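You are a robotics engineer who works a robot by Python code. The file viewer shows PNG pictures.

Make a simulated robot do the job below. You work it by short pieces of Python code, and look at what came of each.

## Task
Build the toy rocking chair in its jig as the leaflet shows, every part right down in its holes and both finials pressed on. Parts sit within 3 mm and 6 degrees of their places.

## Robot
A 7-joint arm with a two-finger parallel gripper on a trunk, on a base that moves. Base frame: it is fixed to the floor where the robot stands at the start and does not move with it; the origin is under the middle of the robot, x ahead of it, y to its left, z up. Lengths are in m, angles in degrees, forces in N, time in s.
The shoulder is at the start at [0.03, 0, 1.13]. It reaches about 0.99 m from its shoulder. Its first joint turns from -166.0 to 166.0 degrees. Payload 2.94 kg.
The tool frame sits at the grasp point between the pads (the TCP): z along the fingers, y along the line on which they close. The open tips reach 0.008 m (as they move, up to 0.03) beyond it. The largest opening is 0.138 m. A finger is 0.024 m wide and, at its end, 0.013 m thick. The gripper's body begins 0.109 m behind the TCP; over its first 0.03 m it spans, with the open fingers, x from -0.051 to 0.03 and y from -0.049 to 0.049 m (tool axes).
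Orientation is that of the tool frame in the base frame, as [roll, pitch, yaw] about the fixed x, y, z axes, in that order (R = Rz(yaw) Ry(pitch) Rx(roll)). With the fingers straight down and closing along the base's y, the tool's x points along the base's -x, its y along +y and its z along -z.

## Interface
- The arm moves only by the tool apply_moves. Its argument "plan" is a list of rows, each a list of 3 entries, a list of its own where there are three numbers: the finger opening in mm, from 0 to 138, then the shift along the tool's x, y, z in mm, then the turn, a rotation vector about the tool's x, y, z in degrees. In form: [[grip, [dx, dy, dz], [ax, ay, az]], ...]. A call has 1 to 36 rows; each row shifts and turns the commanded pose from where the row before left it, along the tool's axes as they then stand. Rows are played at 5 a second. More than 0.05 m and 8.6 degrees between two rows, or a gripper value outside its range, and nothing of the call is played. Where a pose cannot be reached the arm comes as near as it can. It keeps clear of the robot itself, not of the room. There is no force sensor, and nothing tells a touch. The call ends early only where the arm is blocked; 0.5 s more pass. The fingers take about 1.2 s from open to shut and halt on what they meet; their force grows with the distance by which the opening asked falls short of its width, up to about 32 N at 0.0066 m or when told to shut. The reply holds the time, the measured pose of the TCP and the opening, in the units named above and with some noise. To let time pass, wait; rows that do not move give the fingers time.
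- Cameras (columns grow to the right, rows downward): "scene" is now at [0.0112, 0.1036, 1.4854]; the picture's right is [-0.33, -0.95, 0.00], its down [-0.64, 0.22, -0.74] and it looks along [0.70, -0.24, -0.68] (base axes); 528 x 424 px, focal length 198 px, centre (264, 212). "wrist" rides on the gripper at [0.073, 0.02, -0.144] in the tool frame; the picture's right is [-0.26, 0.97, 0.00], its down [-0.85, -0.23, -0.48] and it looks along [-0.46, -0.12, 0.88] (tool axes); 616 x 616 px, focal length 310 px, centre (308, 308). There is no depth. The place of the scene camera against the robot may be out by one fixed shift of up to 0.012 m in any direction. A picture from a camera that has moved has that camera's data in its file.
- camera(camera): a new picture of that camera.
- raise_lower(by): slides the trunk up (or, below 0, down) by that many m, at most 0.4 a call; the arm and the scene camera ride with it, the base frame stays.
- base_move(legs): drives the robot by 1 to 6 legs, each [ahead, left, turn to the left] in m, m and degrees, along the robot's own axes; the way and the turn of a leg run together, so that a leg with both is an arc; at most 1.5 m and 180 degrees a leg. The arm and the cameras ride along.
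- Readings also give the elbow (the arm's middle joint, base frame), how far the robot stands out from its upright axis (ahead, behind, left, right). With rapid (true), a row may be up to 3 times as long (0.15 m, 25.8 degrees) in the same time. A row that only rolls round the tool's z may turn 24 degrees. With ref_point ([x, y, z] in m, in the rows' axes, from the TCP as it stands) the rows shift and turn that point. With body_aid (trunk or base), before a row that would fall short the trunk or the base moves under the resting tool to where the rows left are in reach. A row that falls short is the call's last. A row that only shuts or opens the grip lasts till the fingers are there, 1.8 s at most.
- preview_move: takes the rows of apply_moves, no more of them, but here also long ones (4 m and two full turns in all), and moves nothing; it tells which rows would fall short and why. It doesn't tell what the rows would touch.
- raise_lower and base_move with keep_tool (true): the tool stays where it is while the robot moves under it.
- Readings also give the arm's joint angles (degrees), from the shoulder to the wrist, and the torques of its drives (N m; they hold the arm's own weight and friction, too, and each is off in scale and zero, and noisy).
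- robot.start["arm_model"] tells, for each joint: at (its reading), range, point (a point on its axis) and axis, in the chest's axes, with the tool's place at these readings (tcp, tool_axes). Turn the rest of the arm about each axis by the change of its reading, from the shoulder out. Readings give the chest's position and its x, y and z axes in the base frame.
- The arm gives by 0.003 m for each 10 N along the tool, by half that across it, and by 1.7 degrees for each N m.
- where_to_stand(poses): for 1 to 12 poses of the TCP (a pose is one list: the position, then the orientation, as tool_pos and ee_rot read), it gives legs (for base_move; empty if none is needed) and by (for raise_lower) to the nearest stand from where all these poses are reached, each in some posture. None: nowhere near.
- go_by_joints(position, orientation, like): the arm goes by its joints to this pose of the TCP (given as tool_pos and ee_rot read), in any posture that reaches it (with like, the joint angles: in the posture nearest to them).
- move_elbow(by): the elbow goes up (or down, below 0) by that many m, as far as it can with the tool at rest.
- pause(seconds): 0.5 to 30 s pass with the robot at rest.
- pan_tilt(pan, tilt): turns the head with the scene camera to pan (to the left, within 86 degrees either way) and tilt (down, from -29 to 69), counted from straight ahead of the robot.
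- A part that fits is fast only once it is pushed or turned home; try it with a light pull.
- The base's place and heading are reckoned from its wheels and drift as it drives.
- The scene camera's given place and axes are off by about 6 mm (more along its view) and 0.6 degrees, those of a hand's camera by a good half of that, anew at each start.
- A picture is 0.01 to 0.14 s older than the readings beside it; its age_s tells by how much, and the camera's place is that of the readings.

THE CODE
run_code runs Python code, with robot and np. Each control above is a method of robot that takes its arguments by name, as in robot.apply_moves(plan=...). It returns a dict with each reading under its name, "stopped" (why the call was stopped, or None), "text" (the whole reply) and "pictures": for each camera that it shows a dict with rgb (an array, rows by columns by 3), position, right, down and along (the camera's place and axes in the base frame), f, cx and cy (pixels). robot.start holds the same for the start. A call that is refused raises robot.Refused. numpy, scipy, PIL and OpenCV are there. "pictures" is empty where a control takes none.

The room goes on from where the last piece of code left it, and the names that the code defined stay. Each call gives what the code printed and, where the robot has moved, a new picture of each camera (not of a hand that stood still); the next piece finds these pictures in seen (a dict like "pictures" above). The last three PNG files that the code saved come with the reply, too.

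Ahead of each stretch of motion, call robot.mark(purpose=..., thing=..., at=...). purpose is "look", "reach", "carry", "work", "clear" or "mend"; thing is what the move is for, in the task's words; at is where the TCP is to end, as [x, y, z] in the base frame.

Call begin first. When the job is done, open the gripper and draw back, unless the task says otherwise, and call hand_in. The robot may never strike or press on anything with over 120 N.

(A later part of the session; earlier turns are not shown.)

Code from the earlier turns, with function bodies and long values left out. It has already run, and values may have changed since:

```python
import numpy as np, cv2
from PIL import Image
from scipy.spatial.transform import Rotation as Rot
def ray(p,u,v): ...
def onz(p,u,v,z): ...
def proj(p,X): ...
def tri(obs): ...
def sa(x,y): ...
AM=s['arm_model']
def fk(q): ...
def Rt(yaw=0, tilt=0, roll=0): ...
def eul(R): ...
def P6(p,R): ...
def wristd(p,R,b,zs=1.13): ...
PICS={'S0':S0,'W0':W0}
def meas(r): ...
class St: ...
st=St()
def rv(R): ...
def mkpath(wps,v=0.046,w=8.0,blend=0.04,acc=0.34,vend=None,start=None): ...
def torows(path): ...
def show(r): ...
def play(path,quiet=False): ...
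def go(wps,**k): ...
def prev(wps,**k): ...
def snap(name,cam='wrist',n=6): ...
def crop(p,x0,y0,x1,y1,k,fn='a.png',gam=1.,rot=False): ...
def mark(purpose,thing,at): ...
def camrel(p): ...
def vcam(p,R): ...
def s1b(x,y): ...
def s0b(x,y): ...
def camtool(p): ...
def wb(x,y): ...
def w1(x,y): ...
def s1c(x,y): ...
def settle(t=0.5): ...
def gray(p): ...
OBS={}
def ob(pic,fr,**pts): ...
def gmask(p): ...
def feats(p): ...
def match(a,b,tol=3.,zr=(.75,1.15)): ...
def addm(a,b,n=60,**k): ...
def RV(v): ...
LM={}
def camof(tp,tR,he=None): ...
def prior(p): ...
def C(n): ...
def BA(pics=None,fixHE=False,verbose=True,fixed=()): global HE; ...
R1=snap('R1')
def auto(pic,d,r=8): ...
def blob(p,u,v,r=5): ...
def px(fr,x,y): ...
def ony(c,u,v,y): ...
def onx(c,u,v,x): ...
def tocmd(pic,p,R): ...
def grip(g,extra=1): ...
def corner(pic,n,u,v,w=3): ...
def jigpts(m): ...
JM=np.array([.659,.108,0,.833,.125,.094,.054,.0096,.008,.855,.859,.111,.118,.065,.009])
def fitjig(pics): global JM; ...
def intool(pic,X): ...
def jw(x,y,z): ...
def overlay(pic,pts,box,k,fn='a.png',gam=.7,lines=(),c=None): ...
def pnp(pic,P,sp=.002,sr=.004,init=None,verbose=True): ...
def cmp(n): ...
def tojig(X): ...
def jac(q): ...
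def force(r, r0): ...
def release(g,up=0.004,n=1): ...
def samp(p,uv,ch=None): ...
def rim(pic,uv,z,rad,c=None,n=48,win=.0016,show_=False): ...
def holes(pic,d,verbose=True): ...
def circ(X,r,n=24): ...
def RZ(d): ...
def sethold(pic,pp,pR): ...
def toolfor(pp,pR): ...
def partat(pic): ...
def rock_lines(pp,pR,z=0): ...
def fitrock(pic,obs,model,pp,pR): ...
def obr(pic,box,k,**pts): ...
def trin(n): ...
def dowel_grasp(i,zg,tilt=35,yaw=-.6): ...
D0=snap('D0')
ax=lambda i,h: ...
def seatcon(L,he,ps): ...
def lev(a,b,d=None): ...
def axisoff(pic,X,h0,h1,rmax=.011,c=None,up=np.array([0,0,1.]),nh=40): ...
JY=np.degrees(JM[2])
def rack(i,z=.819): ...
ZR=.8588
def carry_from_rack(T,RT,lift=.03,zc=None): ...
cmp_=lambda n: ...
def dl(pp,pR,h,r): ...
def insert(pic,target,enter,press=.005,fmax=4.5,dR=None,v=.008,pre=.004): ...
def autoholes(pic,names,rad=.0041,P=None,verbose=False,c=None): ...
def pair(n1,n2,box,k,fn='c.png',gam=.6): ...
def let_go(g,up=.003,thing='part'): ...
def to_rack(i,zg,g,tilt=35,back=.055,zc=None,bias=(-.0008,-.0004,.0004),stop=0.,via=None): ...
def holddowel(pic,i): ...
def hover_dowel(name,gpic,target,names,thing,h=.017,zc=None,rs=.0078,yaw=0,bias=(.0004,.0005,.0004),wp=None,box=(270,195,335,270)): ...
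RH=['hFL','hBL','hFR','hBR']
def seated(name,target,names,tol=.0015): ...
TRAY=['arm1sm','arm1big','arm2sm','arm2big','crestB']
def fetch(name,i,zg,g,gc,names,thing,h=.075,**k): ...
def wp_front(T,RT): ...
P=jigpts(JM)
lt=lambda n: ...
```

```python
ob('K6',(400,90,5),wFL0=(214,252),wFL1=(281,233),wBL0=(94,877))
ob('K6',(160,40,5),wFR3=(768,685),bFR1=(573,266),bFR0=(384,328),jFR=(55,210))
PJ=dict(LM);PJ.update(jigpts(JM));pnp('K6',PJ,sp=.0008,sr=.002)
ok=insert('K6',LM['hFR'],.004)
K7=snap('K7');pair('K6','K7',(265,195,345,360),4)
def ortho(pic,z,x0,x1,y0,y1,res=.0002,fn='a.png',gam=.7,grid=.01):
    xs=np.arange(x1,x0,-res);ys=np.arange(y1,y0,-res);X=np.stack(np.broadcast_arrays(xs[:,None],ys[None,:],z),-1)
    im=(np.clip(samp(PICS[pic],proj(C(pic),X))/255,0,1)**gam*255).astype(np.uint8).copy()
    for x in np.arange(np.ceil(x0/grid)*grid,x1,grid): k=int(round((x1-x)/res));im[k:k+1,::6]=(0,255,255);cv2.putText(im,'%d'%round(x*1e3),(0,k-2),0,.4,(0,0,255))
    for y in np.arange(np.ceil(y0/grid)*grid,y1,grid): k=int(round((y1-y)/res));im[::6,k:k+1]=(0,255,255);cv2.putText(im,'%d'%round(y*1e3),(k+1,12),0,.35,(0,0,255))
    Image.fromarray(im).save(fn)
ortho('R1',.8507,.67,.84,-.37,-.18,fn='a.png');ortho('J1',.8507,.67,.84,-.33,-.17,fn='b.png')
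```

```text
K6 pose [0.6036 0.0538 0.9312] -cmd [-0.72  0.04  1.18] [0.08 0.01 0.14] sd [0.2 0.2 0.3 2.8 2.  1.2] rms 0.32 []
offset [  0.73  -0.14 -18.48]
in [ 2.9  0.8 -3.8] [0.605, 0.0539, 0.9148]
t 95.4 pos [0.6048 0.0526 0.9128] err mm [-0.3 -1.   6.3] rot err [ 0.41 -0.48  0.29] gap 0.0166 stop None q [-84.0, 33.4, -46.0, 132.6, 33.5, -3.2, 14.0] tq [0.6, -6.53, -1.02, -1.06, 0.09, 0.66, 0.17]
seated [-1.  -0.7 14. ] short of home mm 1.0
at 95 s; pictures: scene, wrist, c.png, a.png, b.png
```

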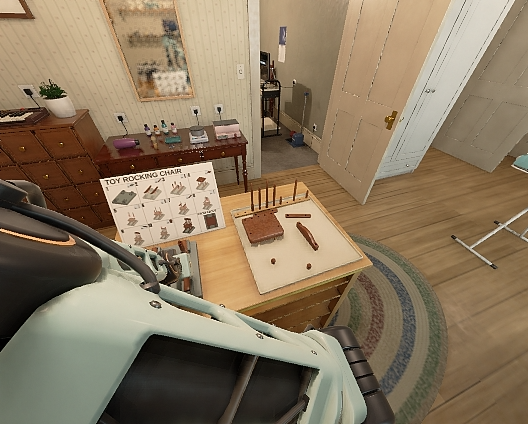

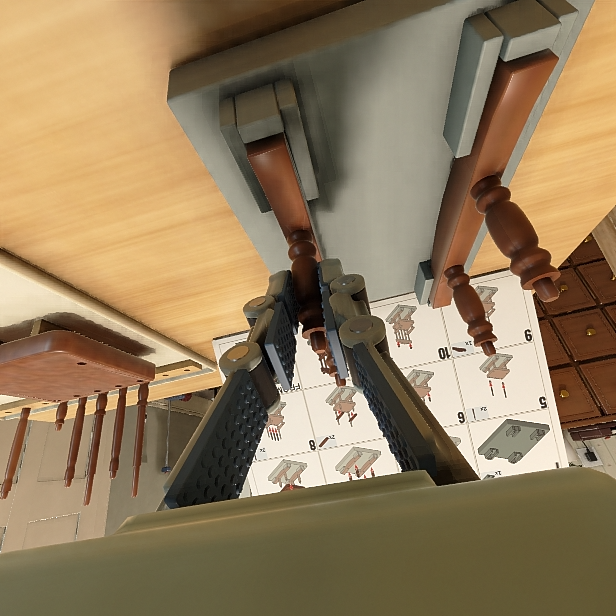

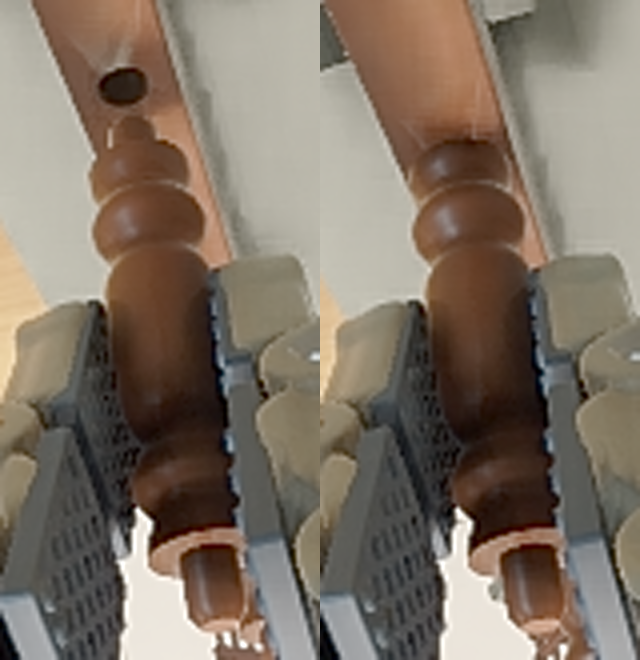

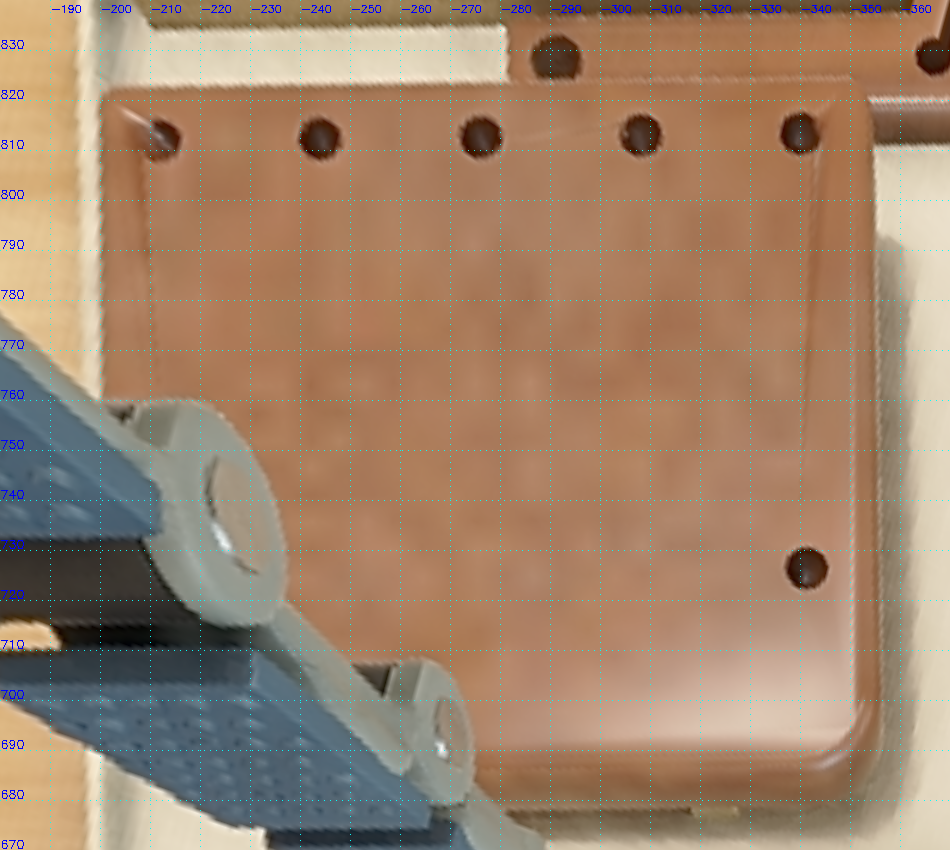

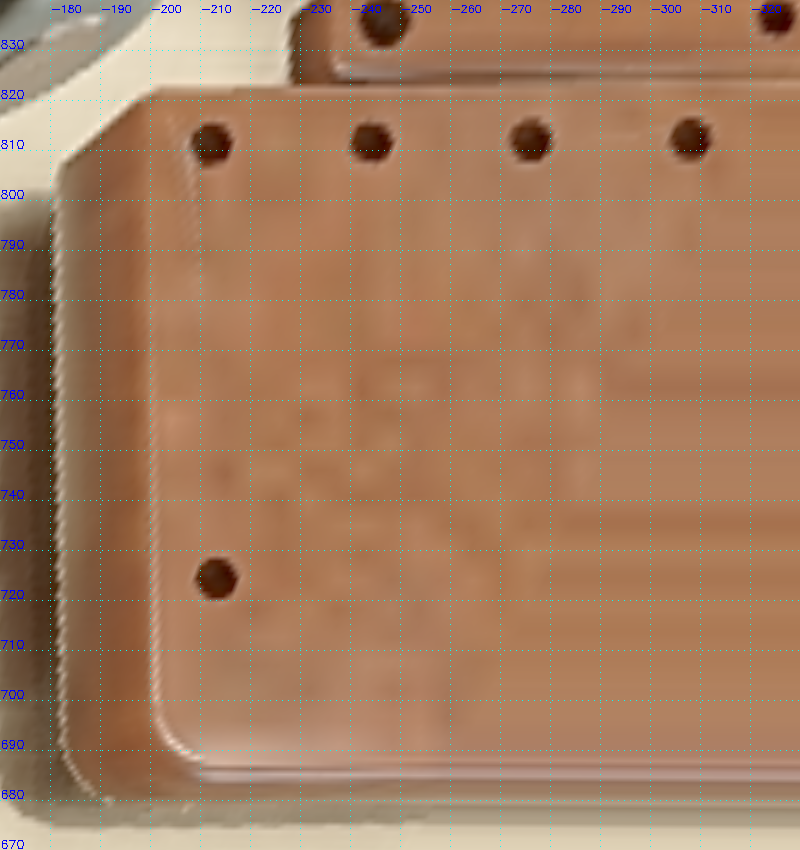

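```python
cK=C('K6');fr=lambda x,y:(220-x/6,420-y/6)
def onplane(c,uv,p0,n):
    o,d=ray(c,*uv);return o+d*((np.array(p0)-o)@n)/(d@n)
# refine K6 rotation with tray holes
autoholes('K6',[]);obr('K6',(0,280,220,420),6,seatFL=(807,431),seatB1=(470,309),seatB2=(595,279),seatB3=(716,249),seatB4=(838,219),rk0=(192,356),rk1=(319,326),rk7=(1028,158),rk9=(1251,105))
pnp('K6',PJ,sp=.0008,sr=.002);cK=C('K6')
for q in ((385,318),(378,400),(600,505),(640,400),(800,605)): print('left face',onplane(cK,fr(*q),(0,-.2005,0),np.array([0,1.,0])))
for q in ((1095,598),(1083,690),(1040,695),(1055,612),(1200,568),(1200,470)): print('front',onplane(cK,fr(*q),(.685,0,0),np.array([1.,0,0])))
print('batten foot',[onz(cK,*fr(*q),.8055) for q in((1083,690),(1040,695),(920,640))])
print('rack foot',onplane(cK,fr(172,420),(.883,0,0),np.array([1.,0,0])),onplane(cK,fr(172,390),(.883,0,0),np.array([1.,0,0])))
crop(PICS['W0'],270,325,400,385,9,'a.png',.8)
crop(PICS['G1'],435,0,525,90,7,'b.png',.8)
crop(PICS['D0'],440,40,616,260,5,'c.png',.8,rot=True)
```

```text
K6 []
K6 pose [0.6039 0.0535 0.9308] -cmd [-0.48 -0.24  0.83] [0.27 0.11 0.13] sd [0.1 0.1 0.3 0.9 1.3 0.5] rms 0.32 [('hFR', [0.2, 0.8])]
left face [ 0.8239 -0.2005  0.848 ]
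left face [ 0.824  -0.2005  0.8281]
left face [ 0.7553 -0.2005  0.8276]
left face [ 0.7494 -0.2005  0.8519]
left face [ 0.7077 -0.2005  0.8263]
front [ 0.685  -0.2352  0.8288]
front [ 0.685  -0.2384  0.81  ]
front [ 0.685  -0.2292  0.8115]
front [ 0.685  -0.2275  0.8282]
front [ 0.685  -0.2562  0.8292]
front [ 0.685  -0.2496  0.8489]
batten foot [array([ 0.6901, -0.2456,  0.8055]), array([ 0.6918, -0.2386,  0.8055]), array([ 0.7156, -0.2386,  0.8055])]
rack foot [ 0.883  -0.1842  0.8075] [ 0.883  -0.184   0.8159]
at 95 s; pictures: a.png, b.png, c.png
```

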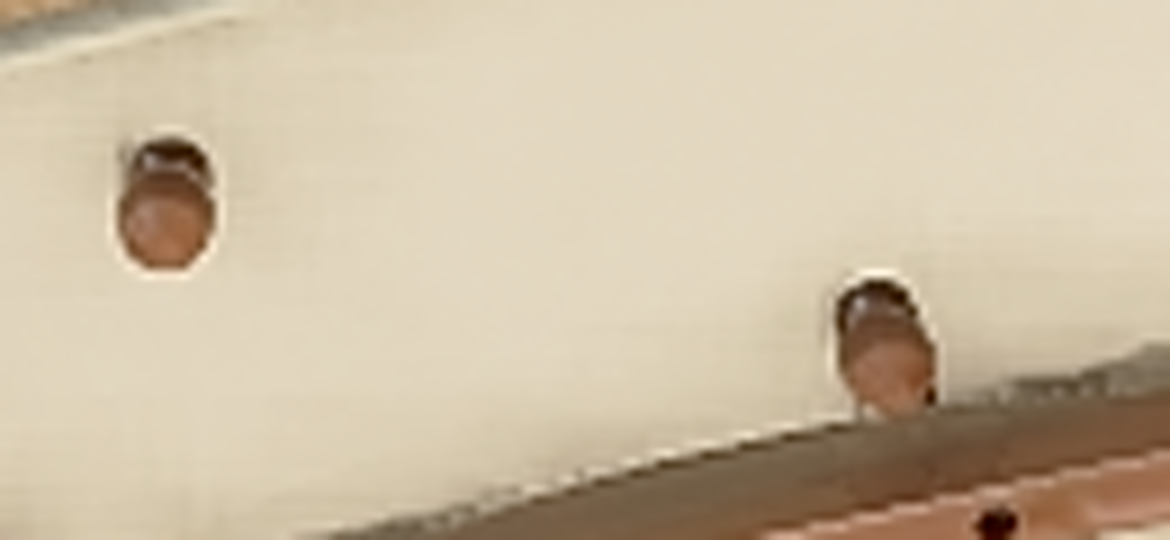

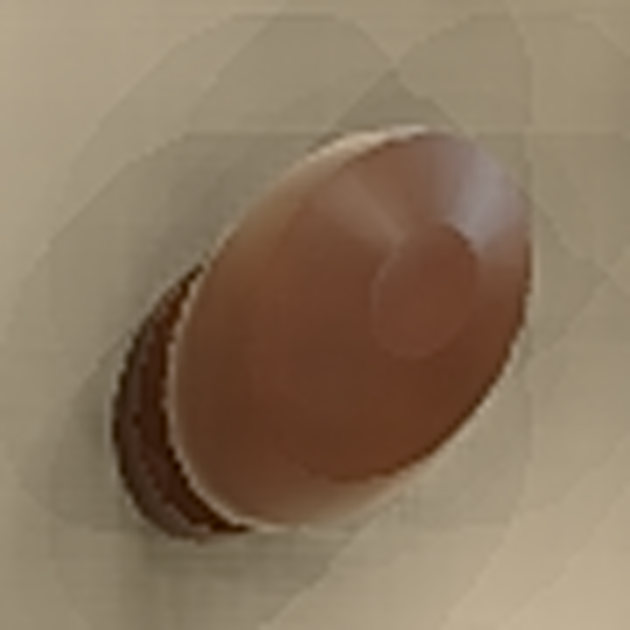

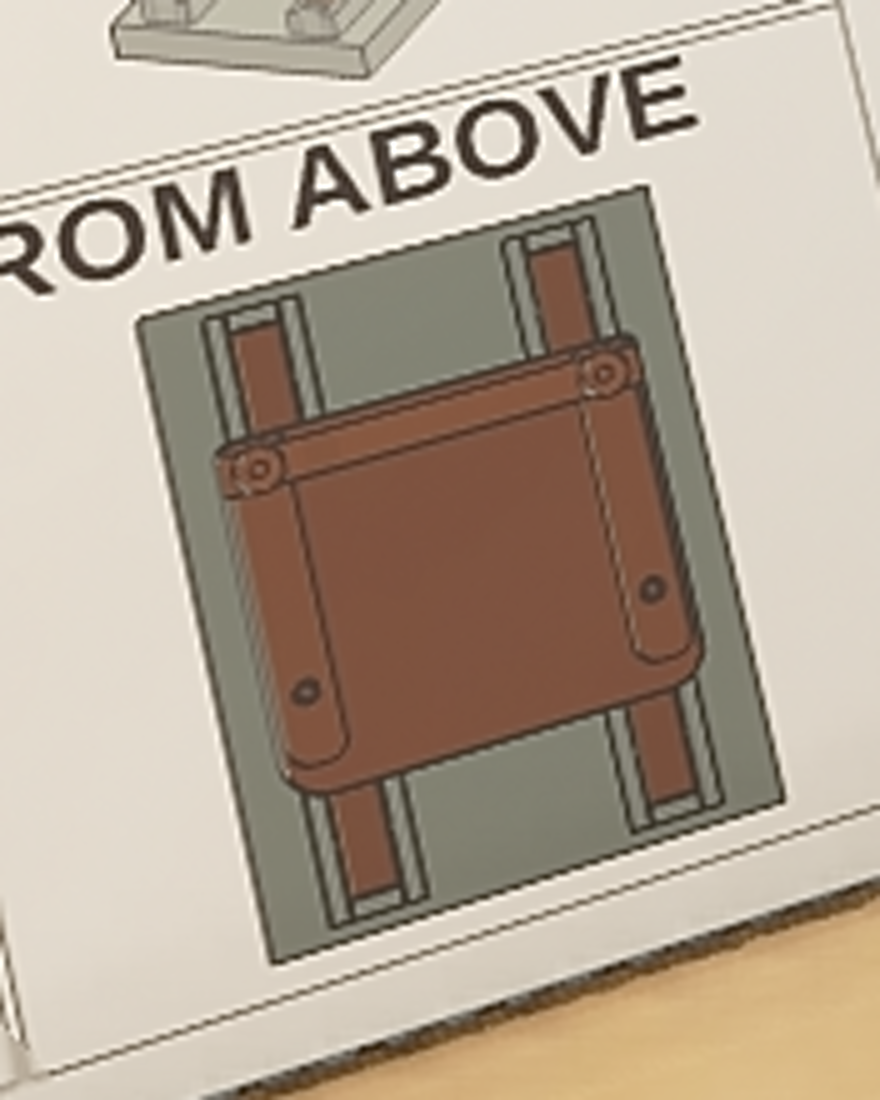

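```python
fr=lambda x,y:(616-x/5-.5,260-y/5-.5)
src=np.float32([fr(137,320),fr(648,187),fr(785,800),fr(274,965)]);k=4.5
Lh,Wh=124.4,94.3;m=10
dst=np.float32([[m,m],[2*Wh+m,m],[2*Wh+m,2*Lh+m],[m,2*Lh+m]])*k
H=cv2.getPerspectiveTransform(src,dst)
im=np.clip(cv2.warpPerspective(D0['rgb'],H,(int((2*Wh+2*m)*k),int((2*Lh+2*m)*k)),flags=cv2.INTER_CUBIC)*1.3,0,255).astype(np.uint8)
for x in range(-120,121,10):
    y=int(round((Lh+m-x)*k));im[y,::8]=(0,255,255);cv2.putText(im,str(x),(0,y),0,.4,(0,0,255))
for x in range(-90,91,10):
    y=int(round((Wh+m-x)*k));im[::8,y]=(0,255,255);cv2.putText(im,str(x),(y,12),0,.4,(0,0,255))
Image.fromarray(im).save('a.png')
for nm,q in dict(finL=(258,470),finR=(604,373),stL=(306,691),stR=(652,590)).items():
    v=cv2.perspectiveTransform(np.float32([[fr(*q)]]),H)[0,0]/k;print(nm,Lh+m-v[1],Wh+m-v[0])
f1top=tri([(C('G1'),*px((435,0,7),425,290)),(C('R1'),425.5,75),(C('W0'),*px((270,325,9),167,235))]);print(f1top)
print([onz(C('W0'),*px((270,325,9),*q),z) for q,z in (((170,172),.807),((877,313),.807),((167,220),.825),((887,362),.825))])
crop(R1,395,50,450,105,10,'b.png',.8)
```

```text
finL 56.90159 64.447556
finR 57.35028 -63.344467
stL -29.25 64.227104
stR -30.11734 -63.30258
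(array([ 0.5188, -0.3834,  0.8273]), [array([-1.3, -0.7]), array([0.7, 2.5]), array([-0.6,  0.1])])
[array([ 0.5191, -0.3832,  0.807 ]), array([ 0.5861, -0.2629,  0.807 ]), array([ 0.5172, -0.382 ,  0.825 ]), array([ 0.5832, -0.2634,  0.825 ])]
at 95 s; pictures: a.png, b.png
```

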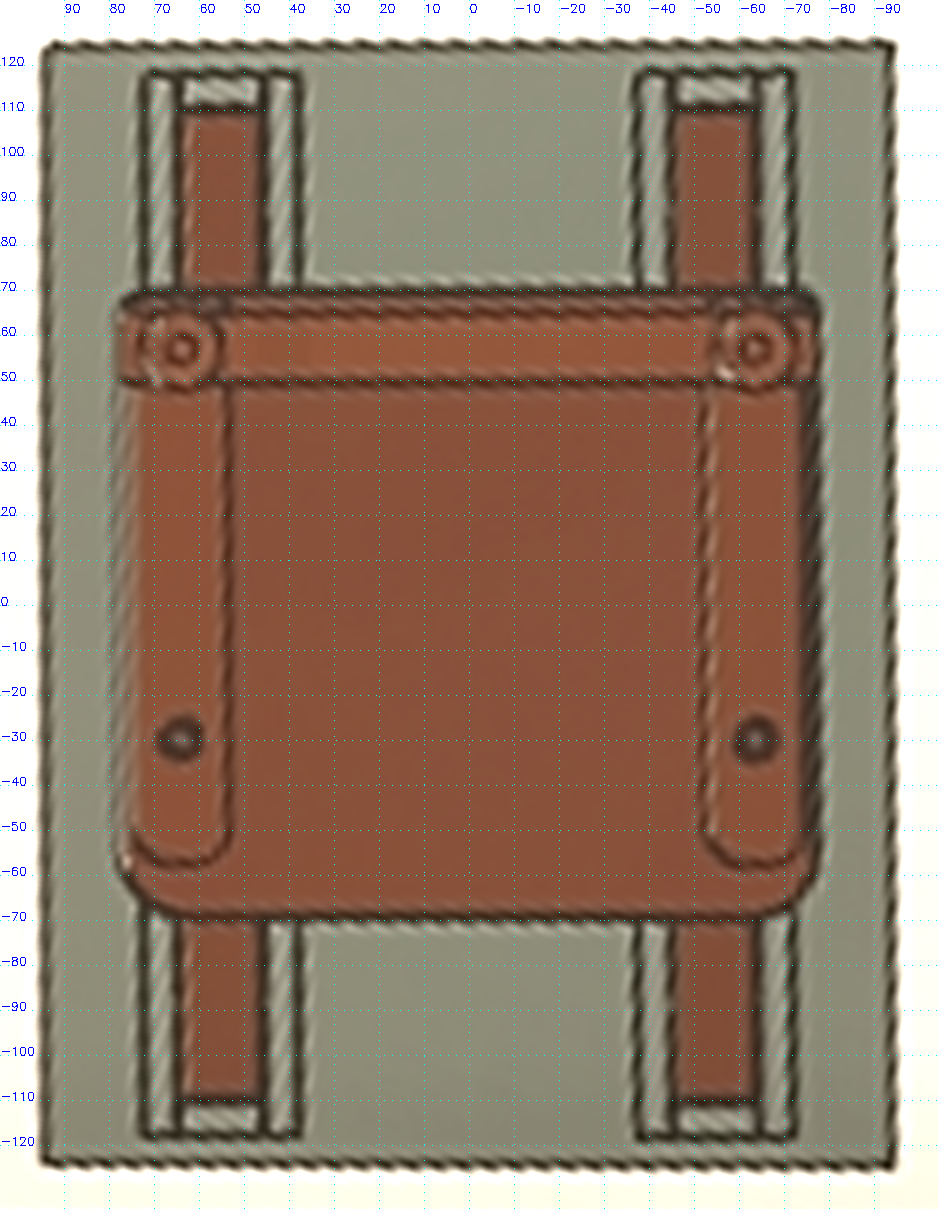

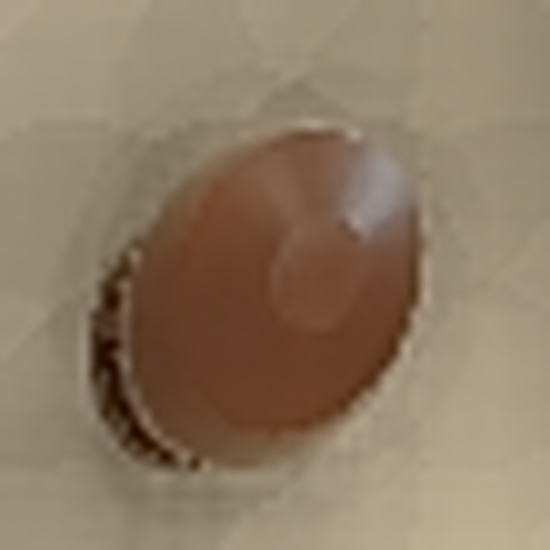

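```python
print(tri([(C('G1'),495.7,41.4),(C('R1'),426.5,77.7),(C('W0'),288.6,351.2)]))
uB=LM['seatB1']-LM['seatB5'];uB/=np.linalg.norm(uB);SYAW=np.degrees(np.arctan2(-uB[0],uB[1]))
SC=LM['seatB3']+RZ(SYAW)@[-.0572,0,0];print(SC,SYAW)   # seat frame: centre of the top face
AL=13.;PSI=5.;GO=.035;OV=.024
RS=Rt(PSI,90-AL,90);print(RS)
edge=SC+RZ(SYAW)@[-.0685,-.0085,-.022-.002]      # lower pad passes 2 mm under the front bottom edge
tipz=.0288
TS=edge+RS[:,2]*(OV/np.cos(np.radians(AL))-tipz)+RS[:,1]*GO/2
print('TCP',TS,'low tip',TS+RS@[0,-GO/2-.013,tipz],'knuckle',TS+RS@[0,-GO/2-.021,-.009],'up tip',TS+RS@[0,GO/2,tipz],'body',[TS+RS@[x,-.049,-.109] for x in(-.051,.03)])
hd=RZ(PSI)@[1,0,0];TP=TS-hd*.04
p1=st.p-st.R[:,2]*.055+[0,0,.02]
Rm=st.R@RV(Rot.from_matrix(st.R.T@RS).as_rotvec()*.45)
wpS=[(p1,None,25,.03),((.60,-.12,1.0),Rm,30),(TP+[0,.005,.085],RS,35),(TP,RS,35,.025)];blS=[.02,.08,.035]
path=mkpath(wpS,blend=blS);print(len(path))
RP=Rt(PSI-SYAW+JY,90,90);TPl=jw(-.072,-.009,.934)
rows=torows(path+[(TS,RS,35),(TS+[0,0,.12],RS,35),(TPl+[0,0,.05],RP,35),(TPl,RP,35)]);print(robot.preview_move(plan=rows)['text'])
```

```text
(array([ 0.5186, -0.3828,  0.8278]), [array([-0.5,  0.7]), array([0.1, 0.7]), array([-0.4,  0.1])])
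[ 0.7555 -0.2768  0.8507] 0.6423063666208204
[[-0.0872  0.2241  0.9707]
 [ 0.9962  0.0196  0.0849]
 [-0.      0.9744 -0.225 ]]
TCP [ 0.6869 -0.2861  0.8447] low tip [ 0.7081 -0.2842  0.8085] knuckle [ 0.6696 -0.2876  0.8092] up tip [ 0.7188 -0.2833  0.8552] body [array([ 0.5746, -0.3471,  0.8214]), array([ 0.5675, -0.2664,  0.8214])]
18
would fall short: row 4, 5, 6, 7, 8, 9, 10, 11, 12, 13, 14, 15, 16, 17, 18, 19, 20, 21, 22 (row 4: the arm would meet the robot's body; short by 0.033 m and 8.0 degrees; another posture of the arm reaches the last pose; with body_aid the robot looks for a place from which the rows are in reach)
at 95 s; pictures: scene, wrist
```

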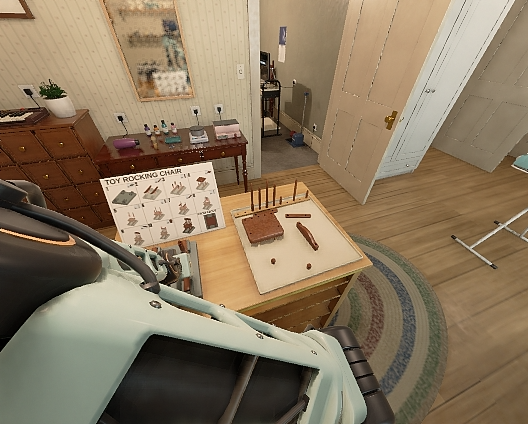

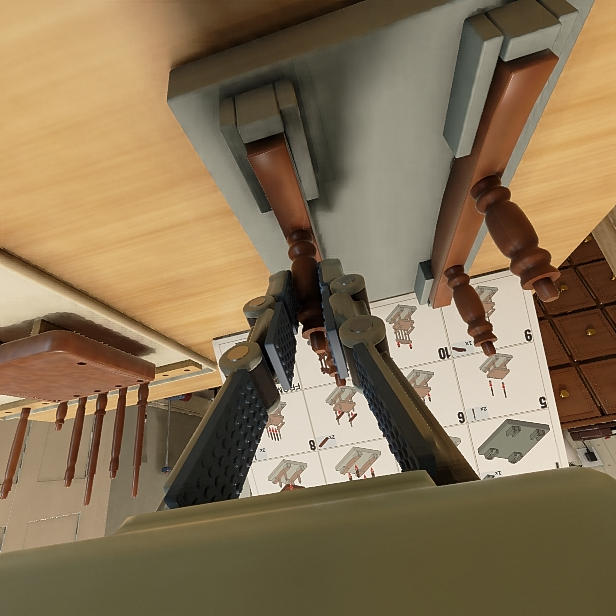

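```python
def slerpR(A,B,t): return A@RV(Rot.from_matrix(A.T@B).as_rotvec()*t)
def pv(path,extra=()):
    rows=torows(path+list(extra));return len(path),robot.preview_move(plan=rows)['text']
for up,mid,t in (((-.012,0,.06),(.66,-.12,1.0),.1),((-.012,0,.06),(.68,-.14,1.0),.3),((-.02,0,.06),(.70,-.2,1.0),.2)):
    p1=st.p+up
    wpS=[(p1,None,25,.03),(mid,slerpR(st.R,RS,t),30),(TP+[0,.005,.085],RS,35),(TP,RS,35,.025)]
    path=mkpath(wpS,blend=blS)
    print(pv(path,[(TS,RS,35),(TS+[0,0,.12],RS,35),(TPl+[0,0,.05],RP,35),(TPl,RP,35)]))
```

```text
(20, 'would fall short: row 9, 10, 11, 12, 13, 14, 15, 16, 17, 18, 19, 20, 23, 24 (row 9: joint 4 at its end (1 is at the shoulder); short by 0.01 m and 4.0 degrees; another posture of the arm reaches the last pose; with body_aid the robot looks for a place from which the rows are in reach)')
(19, 'would fall short: row 9, 10, 11, 12, 13, 14, 15, 16, 17, 18, 19, 22, 23 (row 9: joint 4 at its end (1 is at the shoulder); short by 0.009 m and 3.0 degrees; another posture of the arm reaches the last pose; with body_aid the robot looks for a place from which the rows are in reach)')
(21, 'would fall short: row 15, 16, 24, 25 (row 15: joint 4 at its end (1 is at the shoulder); short by 0.006 m and 4.0 degrees; another posture of the arm reaches the last pose; with body_aid the robot looks for a place from which the rows are in reach)')
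at 95 s; pictures: scene, wrist
```

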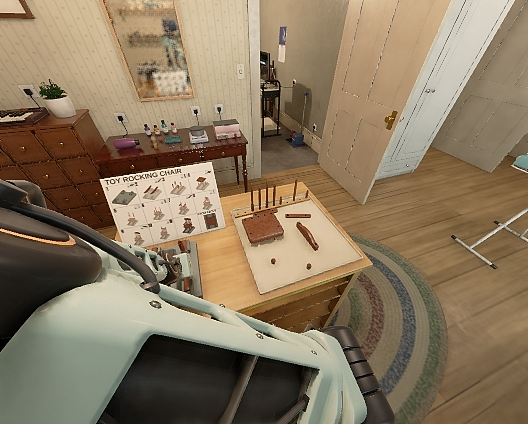

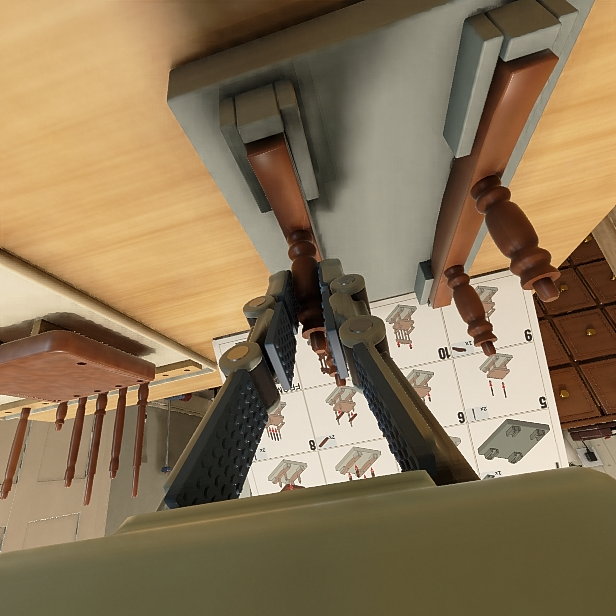

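```python
CH=np.array([.1619,-.1835,1.1297]);ZC=RV([0,0,-.0085]);RNG=np.array(AM['range'])
def fkw(q,dz=0,dx=0):
    p,R,pts=fk(q);o=CH+[dx,0,dz];return ZC@p+o,ZC@R,[ZC@x+o for x in pts]
def ik(p,R,q0,dz=0,dx=0,it=30):
    q=np.array(q0,float)
    for i in range(it):
        a,A,_=fkw(q,dz,dx);e=np.r_[p-a,Rot.from_matrix(R@A.T).as_rotvec()*.3]
        if np.linalg.norm(e)<1e-4: break
        J=jac(q);J=np.c_[J[:,:3]@ZC.T,J[:,3:]@ZC.T*.3].T
        d=np.degrees(J.T@np.linalg.solve(J@J.T+1e-4*np.eye(6),e));q+=d*min(1,15/np.abs(d).max())
    return q,np.linalg.norm(e)
def family(p,R,dz,dx=0):
    out=[]
    rs=np.random.RandomState(1)
    for k in range(60):
        q,e=ik(p,R,rs.uniform(RNG[:,0]*.7,RNG[:,1]*.7),dz,dx,60);q=(q+180)%360-180
        if e<2e-4 and (q>RNG[:,0]).all() and (q<RNG[:,1]).all() and q[1]>0 and abs(q[4])<100: out.append((q,fkw(q,dz,dx)[2][3]))
    out.sort(key=lambda x:x[0][2]);return out
for dz in(0,.1):
  for nm,p,R in(('pre',TP,RS),('place',TPl,RP)):
    f=family(p,R,dz);print(dz,nm,'wrist',p-R[:,2]*.272)
    for q,el in f[::max(1,len(f)//4)]: print('   ',np.round(q),np.round(el,2))
print(robot.where_to_stand(poses=[P6(TP,RS),P6(TPl,RP),P6(TPl+[0,0,.04],RP),P6((.66,-.1,.97),RP)])['text'])
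```

```text
0 pre wrist [ 0.3831 -0.3127  0.9058]
    [ -40.  106.  -48.  137.   24. -110.  161.] [0.47 0.01 1.01]
    [   1.   74.  -25.  137.  -19. -112.  103.] [ 0.55 -0.21  1.2 ]
    [  14.   69.  -15.  137.  -28. -106.   90.] [ 0.53 -0.28  1.23]
    [ 40.  67.   5. 137. -41. -92.  70.] [ 0.46 -0.41  1.24]
    [ 87.  87.  39. 137. -49. -55.  33.] [ 0.23 -0.54  1.12]
0 place wrist [0.3164 0.0821 0.934 ]
    [-142.  117.  -64.  132.   -9.   -1. -134.] [-0.03  0.04  0.95]
    [-105.   71.  -36.  132.   75.  -59.  114.] [0.13 0.16 1.22]
    [ -58.   60.    7.  132.   58. -101.   96.] [0.37 0.09 1.28]
    [ -48.   62.   16.  132.   53. -109.   91.] [0.41 0.07 1.27]
    [ -41.   64.   23.  132.   49. -114.   86.] [0.44 0.04 1.26]
0.1 pre wrist [ 0.3831 -0.3127  0.9058]
    [ -31.  108.  -37.  123.   23. -109.  144.] [ 0.49 -0.03  1.09]
    [   4.   89.  -19.  123.  -14. -113.  102.] [ 0.55 -0.22  1.2 ]
    [  11.   87.  -15.  123.  -21. -110.   93.] [ 0.54 -0.27  1.22]
    [ 35.  84.   1. 123. -39. -97.  71.] [ 0.49 -0.39  1.23]
    [ 86. 100.  32. 123. -60. -54.  36.] [ 0.23 -0.53  1.14]
0.1 place wrist [0.3164 0.0821 0.934 ]
    [-112.   93.  -37.  120.   88.  -49.  117.] [0.08 0.16 1.18]
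    [-103.   87.  -30.  120.   82.  -60.  116.] [0.13 0.17 1.22]
    [-75.  77.  -8. 120.  68. -89. 108.] [0.29 0.16 1.28]
    [ -47.   79.   15.  120.   49. -113.   93.] [0.43 0.08 1.27]
    [ -45.   80.   17.  120.   47. -115.   92.] [0.44 0.08 1.26]
legs: []
by: 0.1
at 95 s; pictures: scene, wrist
```

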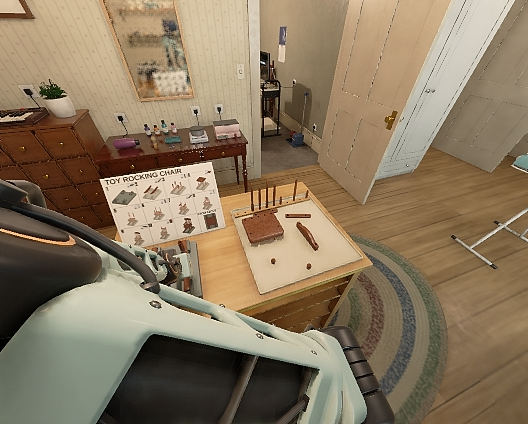

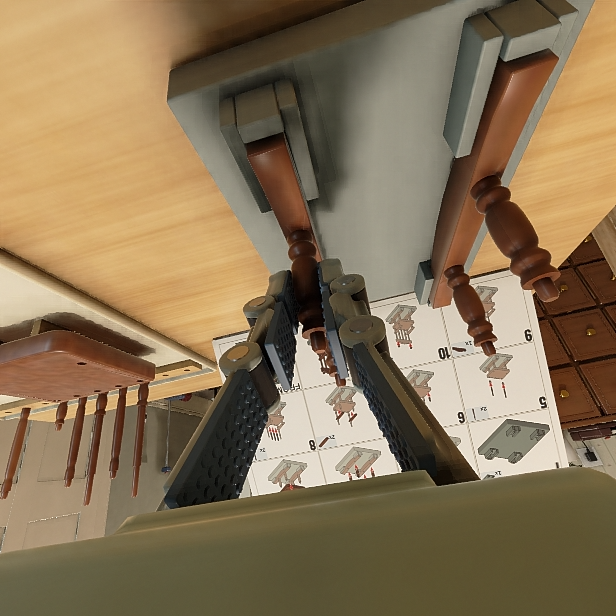

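```python
dzv=np.array([0,0,.1])
def sh(path): return [(p-dzv,R,g) for p,R,g in path]
start=(st.p+dzv,st.R,25.)
def seat_paths(mid,t,cm,calpha,cyaw):
    wpS=[(mid,slerpR(st.R,RS,t),30),(TP+[0,.005,.075],RS,35),(TP,RS,35,.025)]
    A=mkpath(wpS,blend=[.08,.035],start=start)
    B=[(TS,RS,35),(TS+[0,0,.05],RS,35)]
    Cc=mkpath([(TS+[0,.01,.09],RS,None),(cm,Rt(cyaw,90-calpha,90),None),(TPl+[0,-.05,.04],RP,None),(TPl+[0,0,.02],RP,None)],start=(TS+[0,0,.05],RS,0),blend=.04)
    return A,B,Cc
for args in (((.68,-.17,.99),.4,(.65,-.10,.965),8,5),((.68,-.17,.99),.4,(.67,-.12,.96),13,15),((.70,-.2,.98),.3,(.68,-.12,.97),13,20)):
    A,B,Cc=seat_paths(*args)
    print(len(A),len(Cc),robot.preview_move(plan=torows(sh(A+B+Cc+[(TPl,RP,0)])[:36]))['text'])
```

```text
16 12 every row is in reach
16 12 every row is in reach
18 12 every row is in reach
at 95 s; pictures: scene, wrist
```

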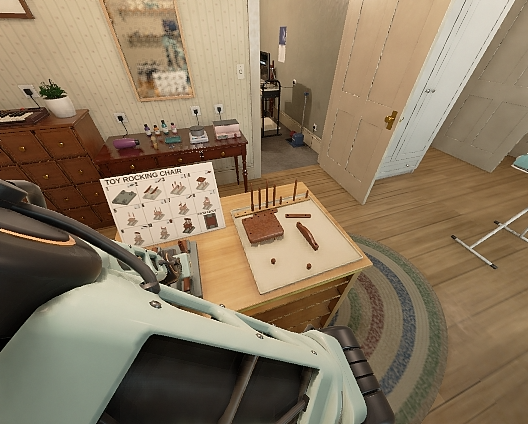

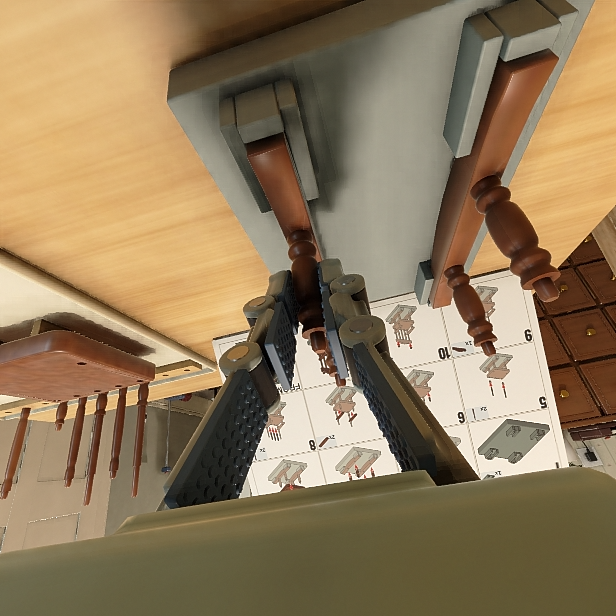

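```python
mark('clear','leg',st.p+[0,0,.105])
play(release(32,.005,2),quiet=True)
r=robot.raise_lower(by=0.1);print(r['text']);st.last=r;st.p=st.p+[0,0,.1];show(r)
K8=snap('K8')
lt=lambda n:[LM[n],LM[n]+[0,0,.073]]
overlay('K8',list(jigpts(JM).values()),(170,0,530,290),4,'a.png',.7,lines=[lt(n) for n in RH])
```

```text
time: 97.8
tool_pos: [0.6048, 0.053, 1.0099]
ee_rot: [180.0, 34.7, -179.9]
finger_gap: 0.0324
joint angles: [-84.8, 33.8, -47.2, 132.3, 26.3, -1.9, 21.3]
joint torques: [-0.54, -11.31, -4.51, -3.7, -0.08, -0.93, 0.08]
elbow: [0.2392, 0.0297, 1.5142]
trunk travel left (down, up): [-0.45, 0.004]
robot x, y, heading: [0.1671, -0.1832, -0.5]
stands out: [0.467, 0.283, 0.302, 0.283]
chest position: [0.1631, -0.1852, 1.2271]
chest axes: [[1.0, -0.0085, 0.0001], [0.0085, 1.0, 0.0001], [-0.0001, -0.0001, 1.0]]
head pan, tilt: [-19.0, 42.5]
t 97.8 pos [0.6048 0.053  1.0099] err mm [-0.3 -0.6 -1.6] rot err [-0.    0.22  0.1 ] gap 0.0324 stop None q [-84.8, 33.8, -47.2, 132.3, 26.3, -1.9, 21.3] tq [-0.54, -11.31, -4.51, -3.7, -0.08, -0.93, 0.08]
at 98 s; pictures: scene, wrist, a.png
```

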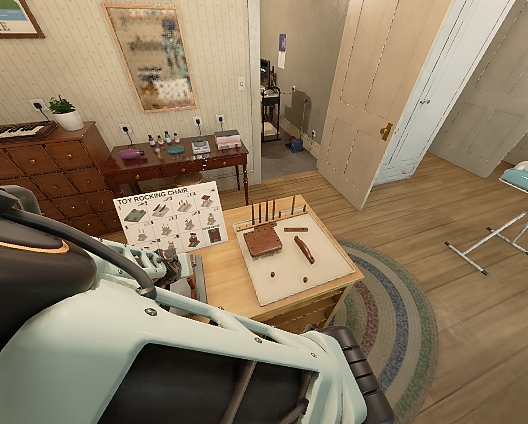

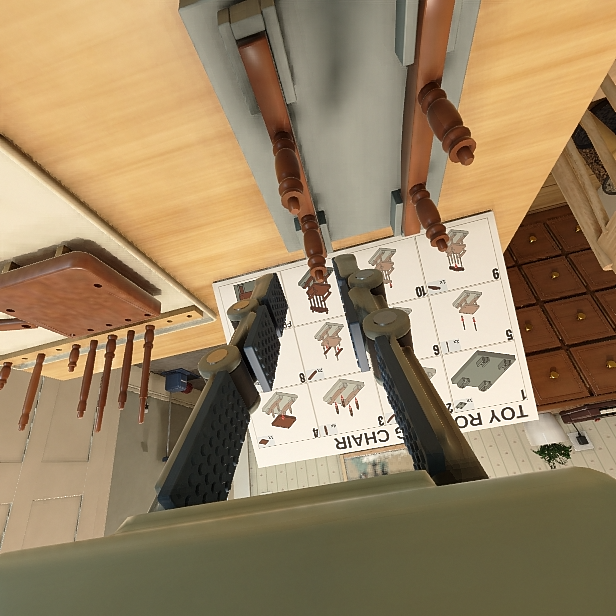

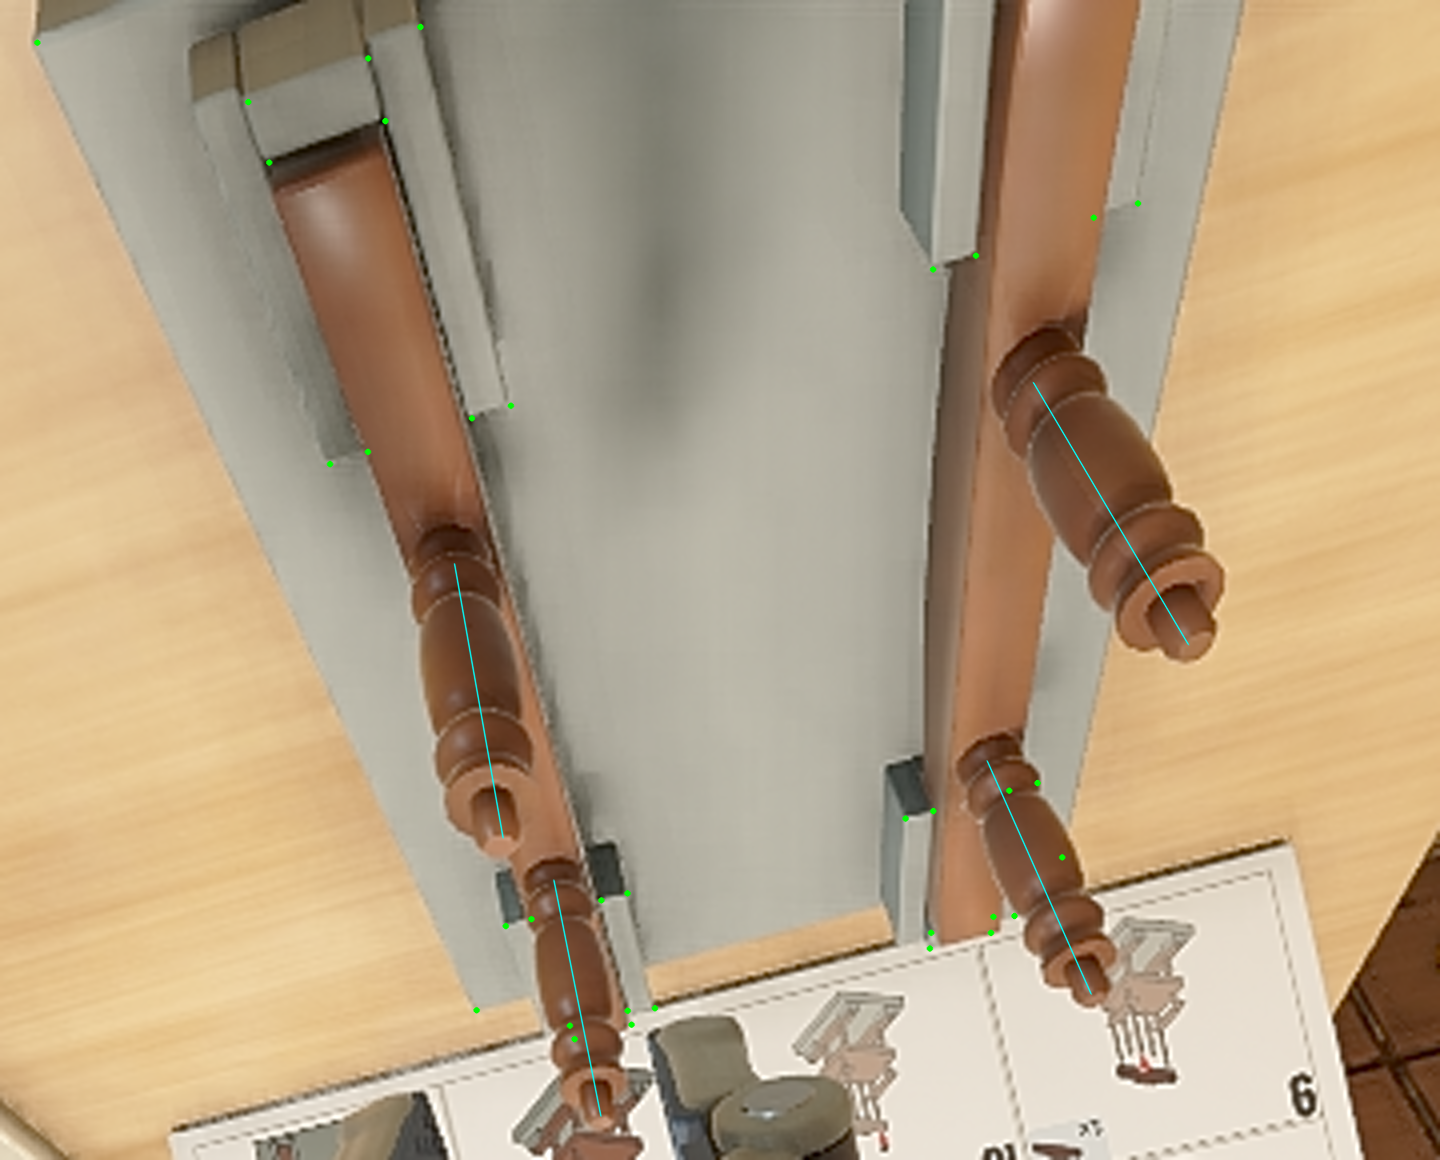

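```python
ob('K8',(170,0,4),jFR=(35,44),bFR0=(246,101),bFR1=(365,57),wFR3=(508,404),wFR0=(325,462),wFL0=(933,266),wFL1=(977,254),wBL0=(905,816),wBR0=(503,924),wBR3=(626,892),jBR=(475,1010))
PJ=dict(LM);PJ.update(jigpts(JM));pnp('K8',PJ,sp=.0008,sr=.002)
ZT=ZR+.0737
TIP={n:onz(C('K8'),*px((170,0,4),*q),ZT) for n,q in dict(FR=(500,846),FL=(1194,644),BL=(1094,996),BR=(602,1121)).items()}
for n in TIP: print(n,tojig(TIP[n])*1e3)
print(tri([(C('K8'),*px((170,0,4),1194,644)),(C('K6'),*px((400,90,5),645,885))]))
wpS=[((.68,-.17,.99),slerpR(st.R,RS,.4),33),(TP+[0,.005,.075],RS,35),(TP+[0,0,.001],RS,35,.02)]
prev(wpS,blend=[.08,.035])
mark('reach','seat',TS)
r=go(wpS,blend=[.08,.035]);show(settle())
Q0=snap('Q0')
```

```text
K8 pose [0.6043 0.0532 1.0108] -cmd [-0.75 -0.4  -0.74] [ 0.13  0.14 -0.01] sd [0.2 0.3 0.4 1.7 1.7 1. ] rms 0.34 [('wFR0', [0.8, 0.2]), ('wFL1', [-0.7, -0.1])]
FR [-43.4933 -55.8513 932.5   ]
FL [-45.2416  55.596  932.5   ]
BL [ 45.2708  55.5672 932.5   ]
BR [ 46.6084 -55.0193 932.5   ]
(array([0.6156, 0.1645, 0.9322]), [array([-0.2,  0.1]), array([ 0.2, -0.1])])
17 rows
every row is in reach
t 101.6 pos [ 0.6485 -0.2899  0.8447] err mm [ 1.4 -0.3 -1. ] rot err [ 0.01 -0.1   0.3 ] gap 0.0342 stop None q [25.1, 84.7, -5.7, 123.2, -32.9, -103.9, 79.8] tq [-0.14, -15.34, -0.03, 1.91, -0.24, -1.85, 0.05]
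t 102.1 pos [ 0.6483 -0.2898  0.8449] err mm [ 1.2 -0.2 -0.8] rot err [-0.19 -0.12  0.3 ] gap 0.0342 stop None q [25.1, 84.5, -5.7, 123.4, -32.8, -103.7, 79.8] tq [-0.41, -14.69, 0.09, 1.76, -0.29, -1.86, 0.07]
at 102 s; pictures: scene, wrist
```

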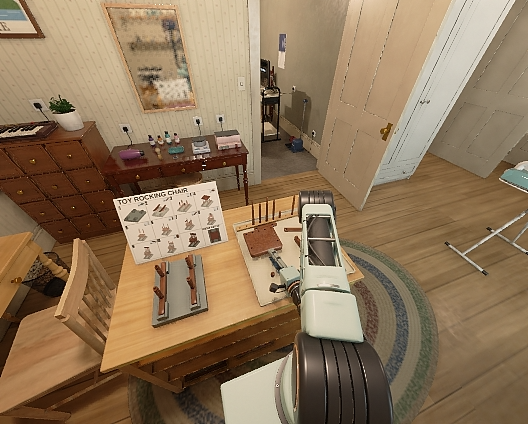

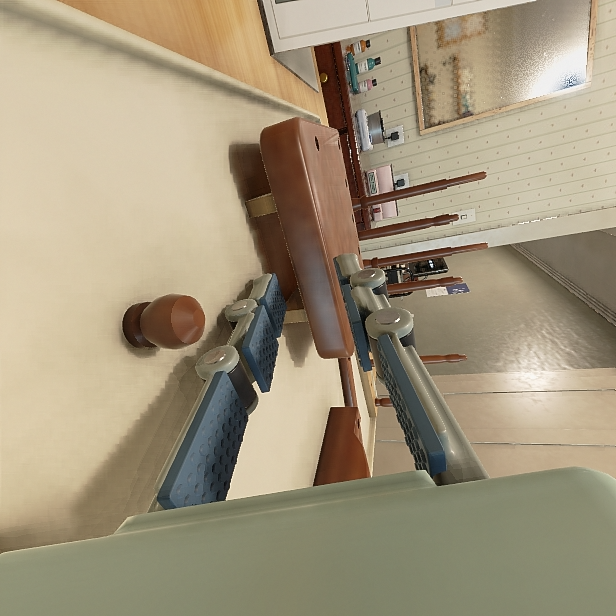

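```python
def outline(hx=.0685,hy=.077,rf=.017,rb=.006,z=0,n=8):
    pts=[]
    for cx,cy,r_,a0 in((hx-rb,hy-rb,rb,0),(-hx+rf,hy-rf,rf,90),(-hx+rf,-hy+rf,rf,180),(hx-rb,-hy+rb,rb,270)):
        for a in np.radians(np.linspace(a0,a0+90,n)): pts.append((cx+r_*np.cos(a),cy+r_*np.sin(a),z))
    return np.array(pts+pts[:1])
SH={'B1':(.0572,.064,0),'B2':(.0572,.032,0),'B3':(.0572,0,0),'B4':(.0572,-.032,0),'B5':(.0572,-.064,0),'FL':(-.0298,.064,0),'FR':(-.0298,-.064,0)}
def seatlines(pp,pR): return [pp+outline(z=z)@pR.T for z in(0,-.022)]+[pp+circ(h,.0042,12)@pR.T for h in SH.values()]
def rotsave(fn,k=1): Image.fromarray(np.rot90(np.array(Image.open(fn)),k)).save(fn)
overlay('Q0',[],(215,100,395,380),5,'a.png',.7,lines=seatlines(SC,RZ(SYAW)));rotsave('a.png')
overlay('Q0',[],(215,100,395,380),5,'b.png',.7);rotsave('b.png')
```

```text
at 102 s; pictures: a.png, b.png
```

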